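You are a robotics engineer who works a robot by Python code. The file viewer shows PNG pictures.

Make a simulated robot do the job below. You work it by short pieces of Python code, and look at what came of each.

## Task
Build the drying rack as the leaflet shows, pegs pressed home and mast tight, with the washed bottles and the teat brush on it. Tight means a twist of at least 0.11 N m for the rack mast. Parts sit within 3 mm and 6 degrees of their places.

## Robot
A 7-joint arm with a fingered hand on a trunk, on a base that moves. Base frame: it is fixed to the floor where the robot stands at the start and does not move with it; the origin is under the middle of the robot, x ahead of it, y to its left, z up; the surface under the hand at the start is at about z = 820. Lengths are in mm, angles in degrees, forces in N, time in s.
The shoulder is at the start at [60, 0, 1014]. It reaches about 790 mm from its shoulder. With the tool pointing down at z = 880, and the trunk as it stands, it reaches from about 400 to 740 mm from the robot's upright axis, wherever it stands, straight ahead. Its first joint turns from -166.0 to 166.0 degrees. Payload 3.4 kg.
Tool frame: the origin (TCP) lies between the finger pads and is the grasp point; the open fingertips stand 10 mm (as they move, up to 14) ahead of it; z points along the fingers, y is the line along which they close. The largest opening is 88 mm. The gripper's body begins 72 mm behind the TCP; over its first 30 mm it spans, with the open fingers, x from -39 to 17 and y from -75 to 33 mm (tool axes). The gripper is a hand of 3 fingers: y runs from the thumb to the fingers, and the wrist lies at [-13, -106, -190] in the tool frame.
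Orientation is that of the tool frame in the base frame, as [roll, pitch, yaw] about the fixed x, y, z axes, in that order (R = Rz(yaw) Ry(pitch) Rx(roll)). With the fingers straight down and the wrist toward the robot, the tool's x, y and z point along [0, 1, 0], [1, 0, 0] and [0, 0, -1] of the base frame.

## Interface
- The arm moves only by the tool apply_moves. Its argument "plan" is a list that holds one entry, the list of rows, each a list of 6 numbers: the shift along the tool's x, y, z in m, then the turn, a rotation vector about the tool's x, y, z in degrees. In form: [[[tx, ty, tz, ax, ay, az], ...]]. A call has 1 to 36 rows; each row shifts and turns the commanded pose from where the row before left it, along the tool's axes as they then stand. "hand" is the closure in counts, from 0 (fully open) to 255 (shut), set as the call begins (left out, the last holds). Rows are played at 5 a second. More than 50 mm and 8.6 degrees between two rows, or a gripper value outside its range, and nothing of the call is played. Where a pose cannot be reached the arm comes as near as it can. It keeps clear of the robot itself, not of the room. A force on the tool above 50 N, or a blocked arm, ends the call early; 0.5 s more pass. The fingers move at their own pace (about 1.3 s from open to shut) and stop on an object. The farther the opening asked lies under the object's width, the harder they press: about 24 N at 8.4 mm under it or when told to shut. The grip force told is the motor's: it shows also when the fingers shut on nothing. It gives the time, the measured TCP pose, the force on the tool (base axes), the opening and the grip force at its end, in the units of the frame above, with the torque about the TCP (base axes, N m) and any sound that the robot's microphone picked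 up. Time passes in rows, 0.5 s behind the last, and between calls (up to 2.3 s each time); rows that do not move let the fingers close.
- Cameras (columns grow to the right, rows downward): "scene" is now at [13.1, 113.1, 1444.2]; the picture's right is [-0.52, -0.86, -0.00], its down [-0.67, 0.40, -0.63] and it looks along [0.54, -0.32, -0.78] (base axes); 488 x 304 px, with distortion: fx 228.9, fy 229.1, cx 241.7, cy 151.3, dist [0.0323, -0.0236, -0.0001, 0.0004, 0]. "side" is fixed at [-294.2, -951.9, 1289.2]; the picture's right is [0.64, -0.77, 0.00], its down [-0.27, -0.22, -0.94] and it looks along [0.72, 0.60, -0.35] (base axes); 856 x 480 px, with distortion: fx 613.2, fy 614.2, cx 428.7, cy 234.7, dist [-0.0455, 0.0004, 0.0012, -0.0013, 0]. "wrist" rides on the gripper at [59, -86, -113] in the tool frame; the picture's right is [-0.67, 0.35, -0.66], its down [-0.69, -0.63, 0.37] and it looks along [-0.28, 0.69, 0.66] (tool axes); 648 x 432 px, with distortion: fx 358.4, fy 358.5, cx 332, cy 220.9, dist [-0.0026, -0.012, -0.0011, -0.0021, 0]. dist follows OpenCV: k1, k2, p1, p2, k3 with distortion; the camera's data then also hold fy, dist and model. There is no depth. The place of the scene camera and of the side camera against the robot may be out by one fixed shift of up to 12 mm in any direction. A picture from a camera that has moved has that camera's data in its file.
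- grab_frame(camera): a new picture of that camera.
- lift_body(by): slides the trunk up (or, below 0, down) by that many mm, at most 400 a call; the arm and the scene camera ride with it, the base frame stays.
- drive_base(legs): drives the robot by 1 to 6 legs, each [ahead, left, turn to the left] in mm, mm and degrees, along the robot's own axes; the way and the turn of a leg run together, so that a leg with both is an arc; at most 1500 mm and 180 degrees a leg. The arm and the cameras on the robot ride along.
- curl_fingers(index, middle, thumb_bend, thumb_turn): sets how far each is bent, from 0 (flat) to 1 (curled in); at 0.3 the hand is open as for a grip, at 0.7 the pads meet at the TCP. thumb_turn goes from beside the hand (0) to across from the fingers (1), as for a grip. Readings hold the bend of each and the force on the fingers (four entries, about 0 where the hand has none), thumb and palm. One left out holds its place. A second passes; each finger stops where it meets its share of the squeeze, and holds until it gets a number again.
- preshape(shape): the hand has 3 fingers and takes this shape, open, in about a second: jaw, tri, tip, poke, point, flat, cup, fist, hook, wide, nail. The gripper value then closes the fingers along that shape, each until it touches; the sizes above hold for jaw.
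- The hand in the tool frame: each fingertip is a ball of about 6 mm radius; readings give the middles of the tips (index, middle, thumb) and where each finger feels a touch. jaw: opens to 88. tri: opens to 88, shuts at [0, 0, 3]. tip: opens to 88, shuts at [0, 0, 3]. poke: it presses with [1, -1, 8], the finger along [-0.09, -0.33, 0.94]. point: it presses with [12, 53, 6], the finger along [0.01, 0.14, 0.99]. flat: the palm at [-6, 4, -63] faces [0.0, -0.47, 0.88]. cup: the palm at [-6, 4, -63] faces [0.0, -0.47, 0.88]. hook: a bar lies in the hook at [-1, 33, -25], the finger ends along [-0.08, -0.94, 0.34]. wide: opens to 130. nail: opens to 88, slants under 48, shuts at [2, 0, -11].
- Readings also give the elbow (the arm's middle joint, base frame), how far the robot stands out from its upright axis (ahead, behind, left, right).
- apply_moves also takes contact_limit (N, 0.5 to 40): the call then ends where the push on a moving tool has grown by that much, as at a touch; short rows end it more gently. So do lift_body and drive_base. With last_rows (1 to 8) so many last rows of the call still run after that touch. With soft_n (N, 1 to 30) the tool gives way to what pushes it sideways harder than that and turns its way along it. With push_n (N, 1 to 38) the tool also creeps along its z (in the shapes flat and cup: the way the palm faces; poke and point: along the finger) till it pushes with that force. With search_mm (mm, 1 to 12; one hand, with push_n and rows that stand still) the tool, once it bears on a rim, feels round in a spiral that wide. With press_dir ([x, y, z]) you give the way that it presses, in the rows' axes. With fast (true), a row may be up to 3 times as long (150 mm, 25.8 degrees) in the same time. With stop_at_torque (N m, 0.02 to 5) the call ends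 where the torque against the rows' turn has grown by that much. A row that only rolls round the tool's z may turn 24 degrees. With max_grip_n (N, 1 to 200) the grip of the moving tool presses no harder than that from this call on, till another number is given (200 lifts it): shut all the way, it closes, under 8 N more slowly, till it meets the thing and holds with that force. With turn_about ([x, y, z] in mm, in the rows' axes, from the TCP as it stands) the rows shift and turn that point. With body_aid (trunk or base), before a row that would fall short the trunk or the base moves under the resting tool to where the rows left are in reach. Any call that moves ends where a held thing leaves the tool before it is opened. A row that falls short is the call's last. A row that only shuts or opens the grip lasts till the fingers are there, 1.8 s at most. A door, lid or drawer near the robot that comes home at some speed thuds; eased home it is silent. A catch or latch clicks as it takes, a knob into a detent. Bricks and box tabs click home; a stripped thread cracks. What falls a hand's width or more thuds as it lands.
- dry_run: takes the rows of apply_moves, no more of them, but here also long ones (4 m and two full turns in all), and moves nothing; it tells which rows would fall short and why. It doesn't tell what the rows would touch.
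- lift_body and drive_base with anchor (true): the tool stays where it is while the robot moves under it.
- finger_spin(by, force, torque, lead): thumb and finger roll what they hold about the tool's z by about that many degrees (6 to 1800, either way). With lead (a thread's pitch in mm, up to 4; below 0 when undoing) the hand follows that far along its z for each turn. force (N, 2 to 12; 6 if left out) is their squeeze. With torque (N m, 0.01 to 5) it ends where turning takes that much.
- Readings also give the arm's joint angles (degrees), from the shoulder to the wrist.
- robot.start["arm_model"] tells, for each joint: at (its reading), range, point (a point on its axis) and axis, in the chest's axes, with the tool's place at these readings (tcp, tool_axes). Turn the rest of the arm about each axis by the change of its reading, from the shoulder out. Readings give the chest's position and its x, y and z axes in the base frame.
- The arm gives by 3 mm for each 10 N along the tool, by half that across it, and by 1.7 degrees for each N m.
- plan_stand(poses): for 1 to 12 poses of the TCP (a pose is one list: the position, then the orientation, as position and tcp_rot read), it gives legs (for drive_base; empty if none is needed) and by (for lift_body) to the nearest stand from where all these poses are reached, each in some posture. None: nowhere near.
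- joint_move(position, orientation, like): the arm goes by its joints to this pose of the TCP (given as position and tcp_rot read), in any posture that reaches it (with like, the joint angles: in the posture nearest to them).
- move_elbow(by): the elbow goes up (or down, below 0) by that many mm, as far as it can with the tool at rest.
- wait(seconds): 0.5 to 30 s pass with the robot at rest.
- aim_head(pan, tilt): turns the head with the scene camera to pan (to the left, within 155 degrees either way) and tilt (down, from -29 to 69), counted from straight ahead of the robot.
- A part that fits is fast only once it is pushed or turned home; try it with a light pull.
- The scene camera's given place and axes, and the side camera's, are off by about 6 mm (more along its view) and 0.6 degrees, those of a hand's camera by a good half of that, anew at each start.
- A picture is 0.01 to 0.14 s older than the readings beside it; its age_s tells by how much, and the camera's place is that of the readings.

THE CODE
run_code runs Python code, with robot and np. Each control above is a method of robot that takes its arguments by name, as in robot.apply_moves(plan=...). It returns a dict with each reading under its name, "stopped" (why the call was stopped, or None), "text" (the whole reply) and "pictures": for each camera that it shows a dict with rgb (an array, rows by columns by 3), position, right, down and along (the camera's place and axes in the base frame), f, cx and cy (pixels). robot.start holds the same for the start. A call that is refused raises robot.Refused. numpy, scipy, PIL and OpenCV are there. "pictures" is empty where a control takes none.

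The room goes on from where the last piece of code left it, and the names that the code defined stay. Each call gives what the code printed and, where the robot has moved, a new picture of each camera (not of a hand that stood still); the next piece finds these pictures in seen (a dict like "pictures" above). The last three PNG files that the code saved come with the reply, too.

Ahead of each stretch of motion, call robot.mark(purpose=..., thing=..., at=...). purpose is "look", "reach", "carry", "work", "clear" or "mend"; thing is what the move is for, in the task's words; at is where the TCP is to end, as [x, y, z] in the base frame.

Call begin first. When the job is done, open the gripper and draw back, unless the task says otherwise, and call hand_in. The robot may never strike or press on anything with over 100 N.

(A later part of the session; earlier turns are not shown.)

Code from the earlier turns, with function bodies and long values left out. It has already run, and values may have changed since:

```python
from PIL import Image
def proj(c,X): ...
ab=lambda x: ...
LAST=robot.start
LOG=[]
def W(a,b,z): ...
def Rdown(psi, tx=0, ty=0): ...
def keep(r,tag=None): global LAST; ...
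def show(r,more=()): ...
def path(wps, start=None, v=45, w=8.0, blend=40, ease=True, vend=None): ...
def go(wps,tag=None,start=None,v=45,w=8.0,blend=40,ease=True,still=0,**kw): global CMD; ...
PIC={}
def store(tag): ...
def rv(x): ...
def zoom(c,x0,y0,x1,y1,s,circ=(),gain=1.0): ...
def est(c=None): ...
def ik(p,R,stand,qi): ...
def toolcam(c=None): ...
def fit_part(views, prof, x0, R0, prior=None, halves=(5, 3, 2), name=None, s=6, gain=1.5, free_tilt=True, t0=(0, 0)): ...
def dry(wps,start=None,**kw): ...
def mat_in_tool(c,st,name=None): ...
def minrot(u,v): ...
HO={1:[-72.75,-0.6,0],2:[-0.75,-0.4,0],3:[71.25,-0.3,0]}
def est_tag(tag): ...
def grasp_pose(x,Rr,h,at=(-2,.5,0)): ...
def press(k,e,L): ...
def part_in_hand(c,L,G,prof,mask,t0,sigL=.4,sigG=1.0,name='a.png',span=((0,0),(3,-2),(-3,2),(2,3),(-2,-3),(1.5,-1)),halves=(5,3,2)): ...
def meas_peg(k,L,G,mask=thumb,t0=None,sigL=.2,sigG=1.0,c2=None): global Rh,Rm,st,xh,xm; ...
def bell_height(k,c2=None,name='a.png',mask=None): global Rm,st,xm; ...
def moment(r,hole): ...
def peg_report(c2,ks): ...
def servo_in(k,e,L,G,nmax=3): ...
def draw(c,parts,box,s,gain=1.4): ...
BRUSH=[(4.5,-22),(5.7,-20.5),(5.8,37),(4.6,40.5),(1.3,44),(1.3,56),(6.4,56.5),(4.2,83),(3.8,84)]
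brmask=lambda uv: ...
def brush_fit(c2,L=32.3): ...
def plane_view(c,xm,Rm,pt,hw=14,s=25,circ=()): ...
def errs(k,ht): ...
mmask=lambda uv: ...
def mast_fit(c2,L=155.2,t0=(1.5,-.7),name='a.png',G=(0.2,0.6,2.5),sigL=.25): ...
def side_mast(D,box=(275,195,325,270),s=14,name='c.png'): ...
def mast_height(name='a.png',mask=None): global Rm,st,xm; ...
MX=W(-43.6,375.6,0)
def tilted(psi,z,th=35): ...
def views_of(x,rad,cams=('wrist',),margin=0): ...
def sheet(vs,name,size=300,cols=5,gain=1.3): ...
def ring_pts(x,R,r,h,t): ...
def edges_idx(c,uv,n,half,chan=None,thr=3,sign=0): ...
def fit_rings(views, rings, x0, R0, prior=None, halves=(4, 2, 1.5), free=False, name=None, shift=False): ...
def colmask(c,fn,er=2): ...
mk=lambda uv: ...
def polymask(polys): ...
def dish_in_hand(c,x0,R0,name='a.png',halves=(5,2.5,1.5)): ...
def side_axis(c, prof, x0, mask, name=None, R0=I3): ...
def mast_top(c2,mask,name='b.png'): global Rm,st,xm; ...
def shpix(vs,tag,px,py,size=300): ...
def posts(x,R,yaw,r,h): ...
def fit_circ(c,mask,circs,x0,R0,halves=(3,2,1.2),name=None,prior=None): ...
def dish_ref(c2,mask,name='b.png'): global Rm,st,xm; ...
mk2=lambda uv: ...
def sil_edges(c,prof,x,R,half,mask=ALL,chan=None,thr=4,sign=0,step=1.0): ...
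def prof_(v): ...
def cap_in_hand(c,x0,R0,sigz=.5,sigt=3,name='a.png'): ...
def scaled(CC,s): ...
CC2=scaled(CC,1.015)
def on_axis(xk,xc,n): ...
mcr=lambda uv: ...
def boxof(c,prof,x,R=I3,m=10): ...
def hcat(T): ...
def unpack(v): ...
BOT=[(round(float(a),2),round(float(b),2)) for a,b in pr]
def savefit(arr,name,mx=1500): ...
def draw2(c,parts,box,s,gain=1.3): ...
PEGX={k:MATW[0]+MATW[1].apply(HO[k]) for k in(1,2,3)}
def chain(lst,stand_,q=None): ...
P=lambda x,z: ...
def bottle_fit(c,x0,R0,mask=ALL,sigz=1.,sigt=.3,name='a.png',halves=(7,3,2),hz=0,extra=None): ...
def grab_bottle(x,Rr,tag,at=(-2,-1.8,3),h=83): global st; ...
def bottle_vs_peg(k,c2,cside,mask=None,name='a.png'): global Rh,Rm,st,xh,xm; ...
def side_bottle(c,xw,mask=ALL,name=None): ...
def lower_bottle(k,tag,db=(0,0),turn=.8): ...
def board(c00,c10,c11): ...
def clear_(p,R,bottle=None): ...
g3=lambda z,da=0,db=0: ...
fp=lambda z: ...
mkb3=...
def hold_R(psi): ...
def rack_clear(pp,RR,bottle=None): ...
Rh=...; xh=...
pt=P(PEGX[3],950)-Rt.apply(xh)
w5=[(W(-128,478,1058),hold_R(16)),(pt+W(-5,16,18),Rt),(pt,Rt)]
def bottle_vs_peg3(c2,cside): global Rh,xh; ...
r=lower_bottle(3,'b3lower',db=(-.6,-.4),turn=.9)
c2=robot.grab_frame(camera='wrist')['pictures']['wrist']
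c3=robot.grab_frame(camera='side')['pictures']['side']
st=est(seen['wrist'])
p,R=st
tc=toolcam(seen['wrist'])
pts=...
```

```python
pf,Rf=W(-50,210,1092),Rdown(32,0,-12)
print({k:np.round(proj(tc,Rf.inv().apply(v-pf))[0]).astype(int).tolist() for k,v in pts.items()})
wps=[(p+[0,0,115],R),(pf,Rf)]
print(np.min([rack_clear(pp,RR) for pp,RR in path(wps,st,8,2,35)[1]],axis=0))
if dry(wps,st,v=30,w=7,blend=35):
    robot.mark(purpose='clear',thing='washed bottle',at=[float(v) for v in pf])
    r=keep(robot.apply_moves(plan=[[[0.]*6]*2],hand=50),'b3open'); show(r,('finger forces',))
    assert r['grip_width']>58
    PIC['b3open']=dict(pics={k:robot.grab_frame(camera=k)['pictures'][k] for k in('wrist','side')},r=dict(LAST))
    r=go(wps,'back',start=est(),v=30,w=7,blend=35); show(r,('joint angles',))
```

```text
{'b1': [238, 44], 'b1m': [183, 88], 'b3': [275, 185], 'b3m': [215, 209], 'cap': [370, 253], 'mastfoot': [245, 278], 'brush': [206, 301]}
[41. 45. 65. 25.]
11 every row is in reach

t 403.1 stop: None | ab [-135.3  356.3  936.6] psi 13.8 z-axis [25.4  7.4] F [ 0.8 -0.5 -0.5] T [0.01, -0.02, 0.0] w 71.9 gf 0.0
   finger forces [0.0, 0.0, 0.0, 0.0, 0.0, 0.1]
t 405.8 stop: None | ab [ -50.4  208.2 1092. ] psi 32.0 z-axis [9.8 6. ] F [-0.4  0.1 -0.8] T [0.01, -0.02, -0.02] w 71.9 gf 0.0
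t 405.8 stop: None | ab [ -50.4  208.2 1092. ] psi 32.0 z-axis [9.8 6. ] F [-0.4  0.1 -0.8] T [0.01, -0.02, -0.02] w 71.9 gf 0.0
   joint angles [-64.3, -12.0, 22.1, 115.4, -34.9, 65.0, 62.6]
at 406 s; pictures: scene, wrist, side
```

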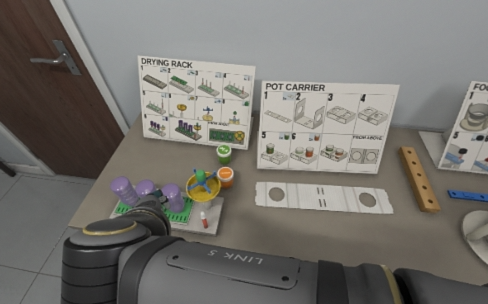

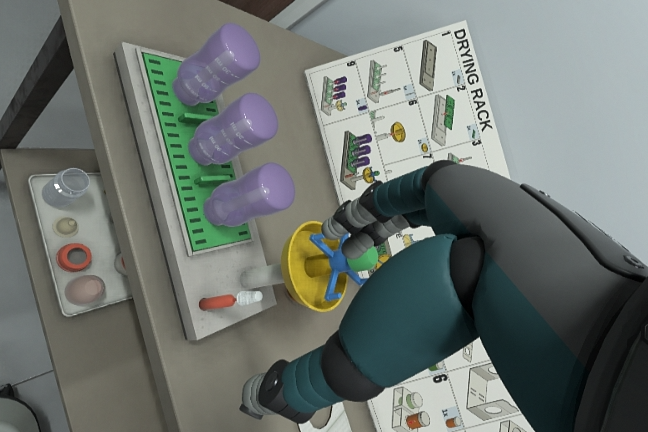

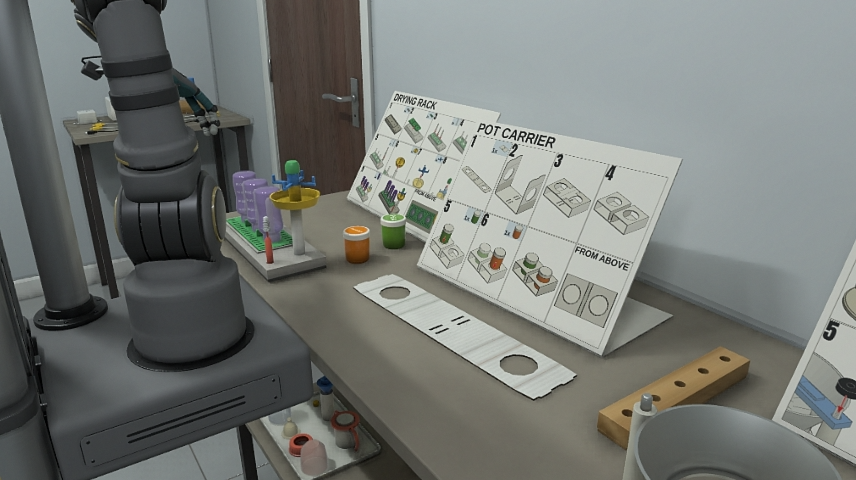

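```python
store('final')
c2=seen['wrist']; st=est(c2); xm,Rm=mat_in_tool(c2,st); tc=toolcam(c2); n=Rm.as_matrix()[:,2]
parts=[]
for k in(1,2,3):
    x0=xm+Rm.apply(np.array(HO[k])+[0,0,2]); x,Rr=bottle_fit(c2,x0,Rm,sigz=.5,sigt=3,halves=(3,2,1.5),name=None); parts.append((BOT,x,Rr))
    print(k,'mouth off peg',Rm.inv().apply(x-xm)-HO[k],'lean',Rm.inv().apply(Rr.as_matrix()[:,2])[:2]*57.3)
xb0=xm+Rm.apply(np.array(HO['near'])+[0,0,-17]); print(HO['near'],BRUSH[:3])
xb,Rb=fit_part([(tc,lambda uv:(uv[:,0]>206)&(uv[:,0]<232),1)],BRUSH,xb0,Rm,prior=lambda x,R_:np.r_[Rm.inv().apply(x-xb0)/[1,1,.5],Rm.inv().apply(R_.as_matrix()[:,2])[:2]*57.3/3],halves=(3,2,1.5))
print('brush',Rm.inv().apply(xb-xb0),Rm.inv().apply(Rb.as_matrix()[:,2])*57.3); parts.append((BRUSH,xb,Rb))
xc,Rcr=fit_circ(tc,lambda uv:~((uv[:,0]>322)&(uv[:,1]<245))&(uv[:,0]<365),CC2,xm+Rm.apply(np.array(HO['far'])+[0,0,135.5]),Rm*rv([0,0,-46]),halves=(2.5,1.5,1.2),prior=lambda x,R_:(R_.as_matrix()[:,2]-n)*57.3/.5); print('cross yaw',np.degrees((Rm.inv()*Rcr).as_rotvec()))
savefit(np.rot90(draw(tc,parts,np.array([100,10,400,350]),4,1.25),1),'a.png')
a=PIC['start']['pics']['side']['rgb'].astype(float); b=seen['side']['rgb'].astype(float); b*=a[300:330,500:600].mean()/b[300:330,500:600].mean()
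savefit(np.vstack([a,b,np.abs(a-b)*2]).clip(0,255).astype(np.uint8)[:,200:],'b.png')
Image.fromarray(np.hstack([zoom(PIC['predish']['pics']['side'],215,150,335,290,6,gain=1.3),zoom(seen['side'],215,150,335,290,6,gain=1.3)])).save('c.png')
print([ (t,[s for s in l.splitlines() if 'heard' in s]) for t,l in LOG if l and 'heard' in l])
```

```text
final cam in tool [  58.9  -85.8 -113.1]
slots 21 corr [-0.4, 0.1, -0.11, -0.1, 0.15, -0.18] rms px 0.08
bottle mouth [156.46, 242.0, 214.27] up [-11.3, 1.0, -56.2] at h82 [140.26, 243.47, 133.9] rms 0.18 146
1 mouth off peg [ 1.5 -0.1  2.1] lean [-0.9  0.7]
bottle mouth [97.47, 203.93, 226.5] up [-11.6, 0.8, -56.1] at h82 [80.8, 205.01, 146.22] rms 0.20 145
2 mouth off peg [ 0.5 -0.3  2.2] lean [-0.5  0.6]
bottle mouth [39.29, 164.77, 238.67] up [-11.9, 0.8, -56.0] at h82 [22.2, 165.89, 158.48] rms 0.22 147
3 mouth off peg [-0.4 -1.7  2.2] lean [-0.2  0.8]
[167.6, -41.0, -4.3] [(4.5, -22), (5.7, -20.5), (5.8, 37)]
fit origin [-15.18, 80.29, 274.14] up [-11.5, -0.4, -56.1] rms 0.18 [29]
brush [-0.   0.1  0. ] [ 0.  -0.4 57.3]
circ origin [-71.88, 140.77, 132.75] up [-11.7, -0.4, -56.1] x dir -102.1 rms 0.20 [23, 1, 15, 29, 1]
cross yaw [  0.3   0.3 -45.2]
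[(None, ['heard: snap']), (None, ['heard: snap']), (None, ['heard: snap']), ('cappress2', ['heard: snap'])]
at 406 s; pictures: a.png, b.png, c.png
```

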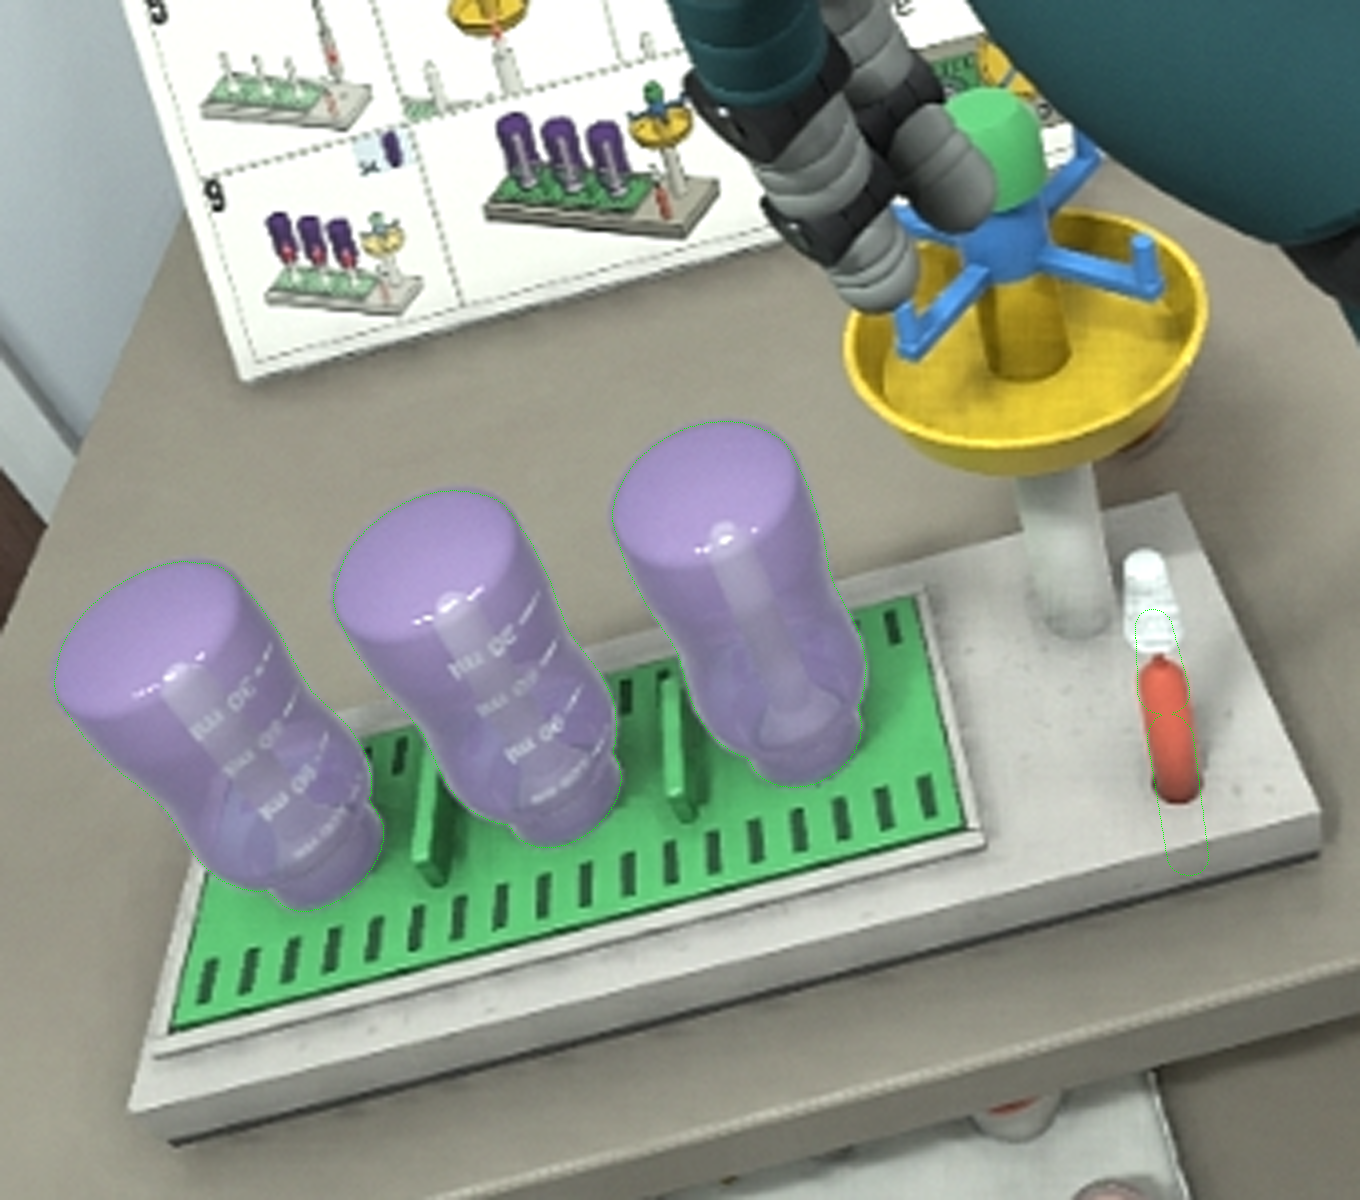

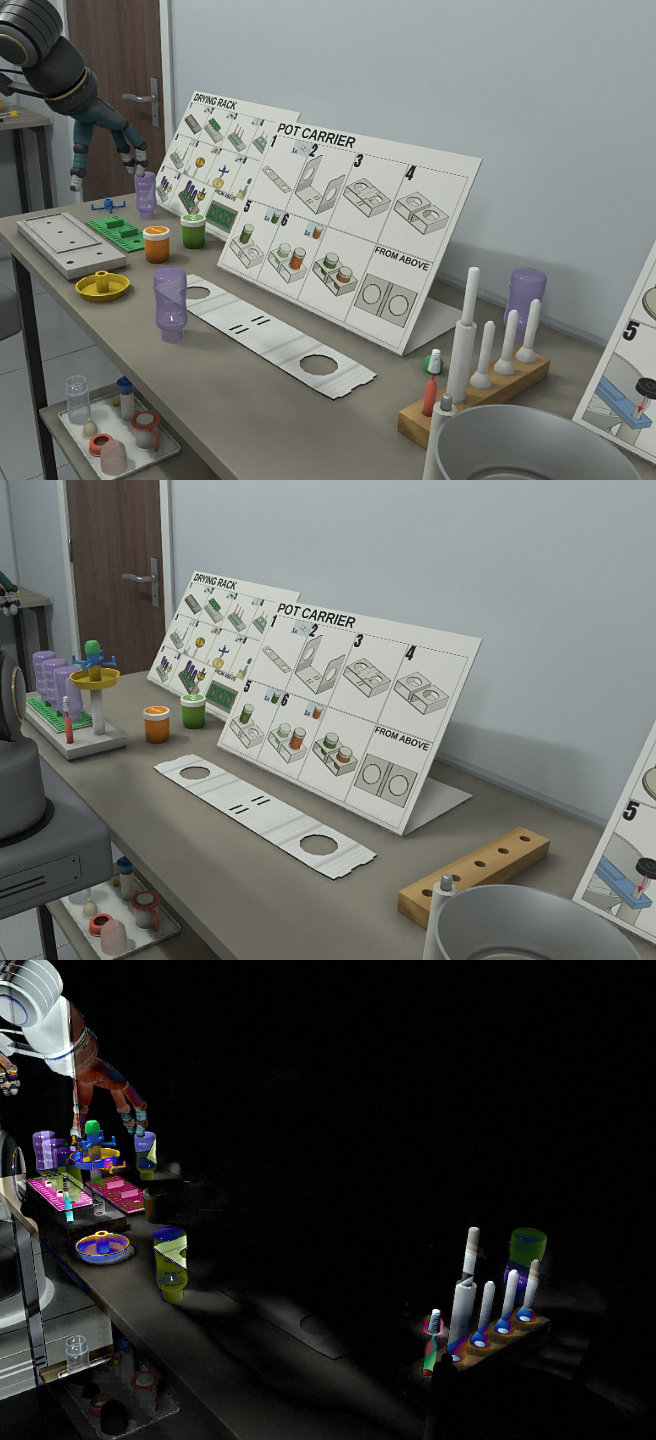

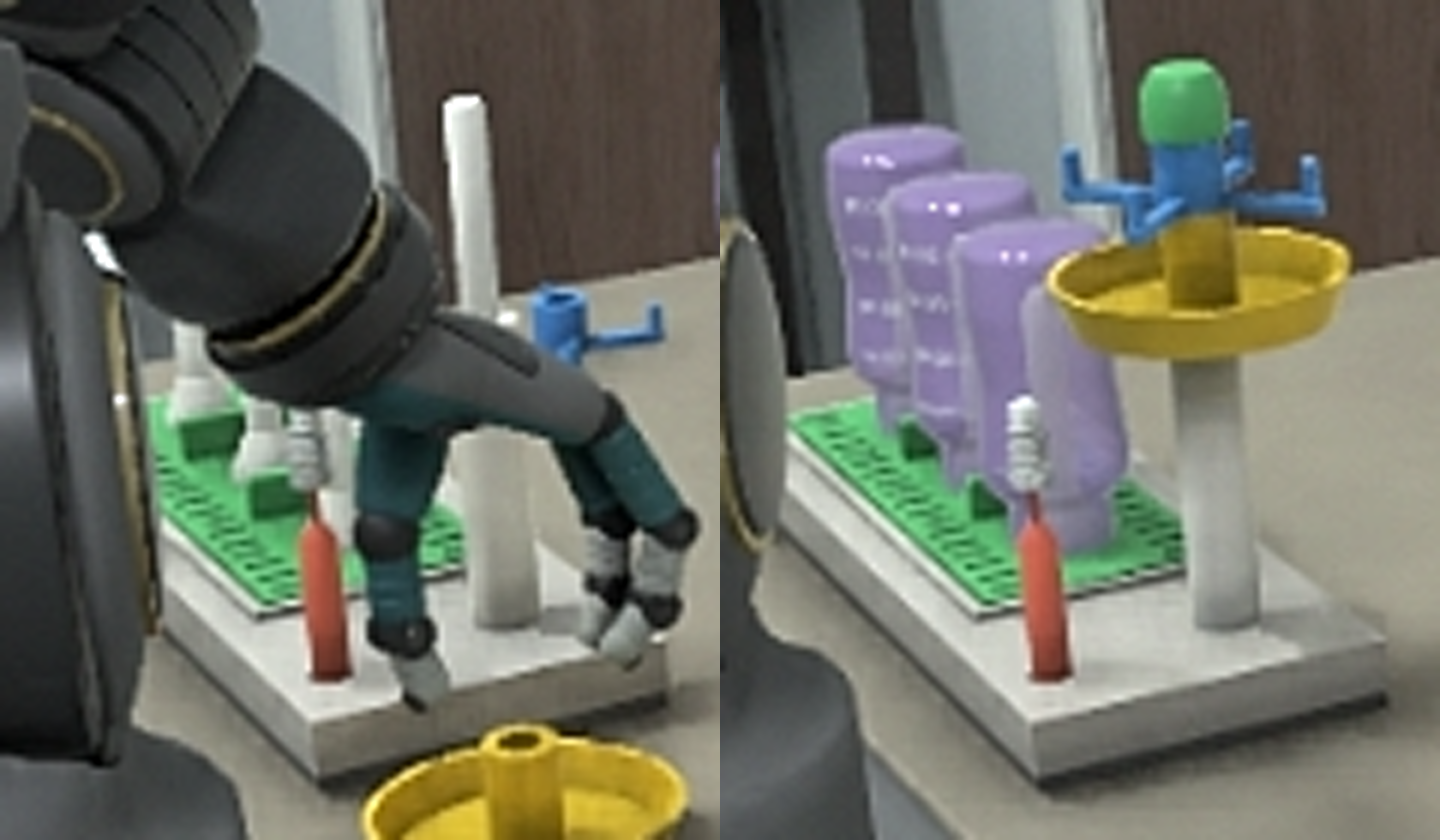

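Request:
hand_in()

```text
Handed in.
```

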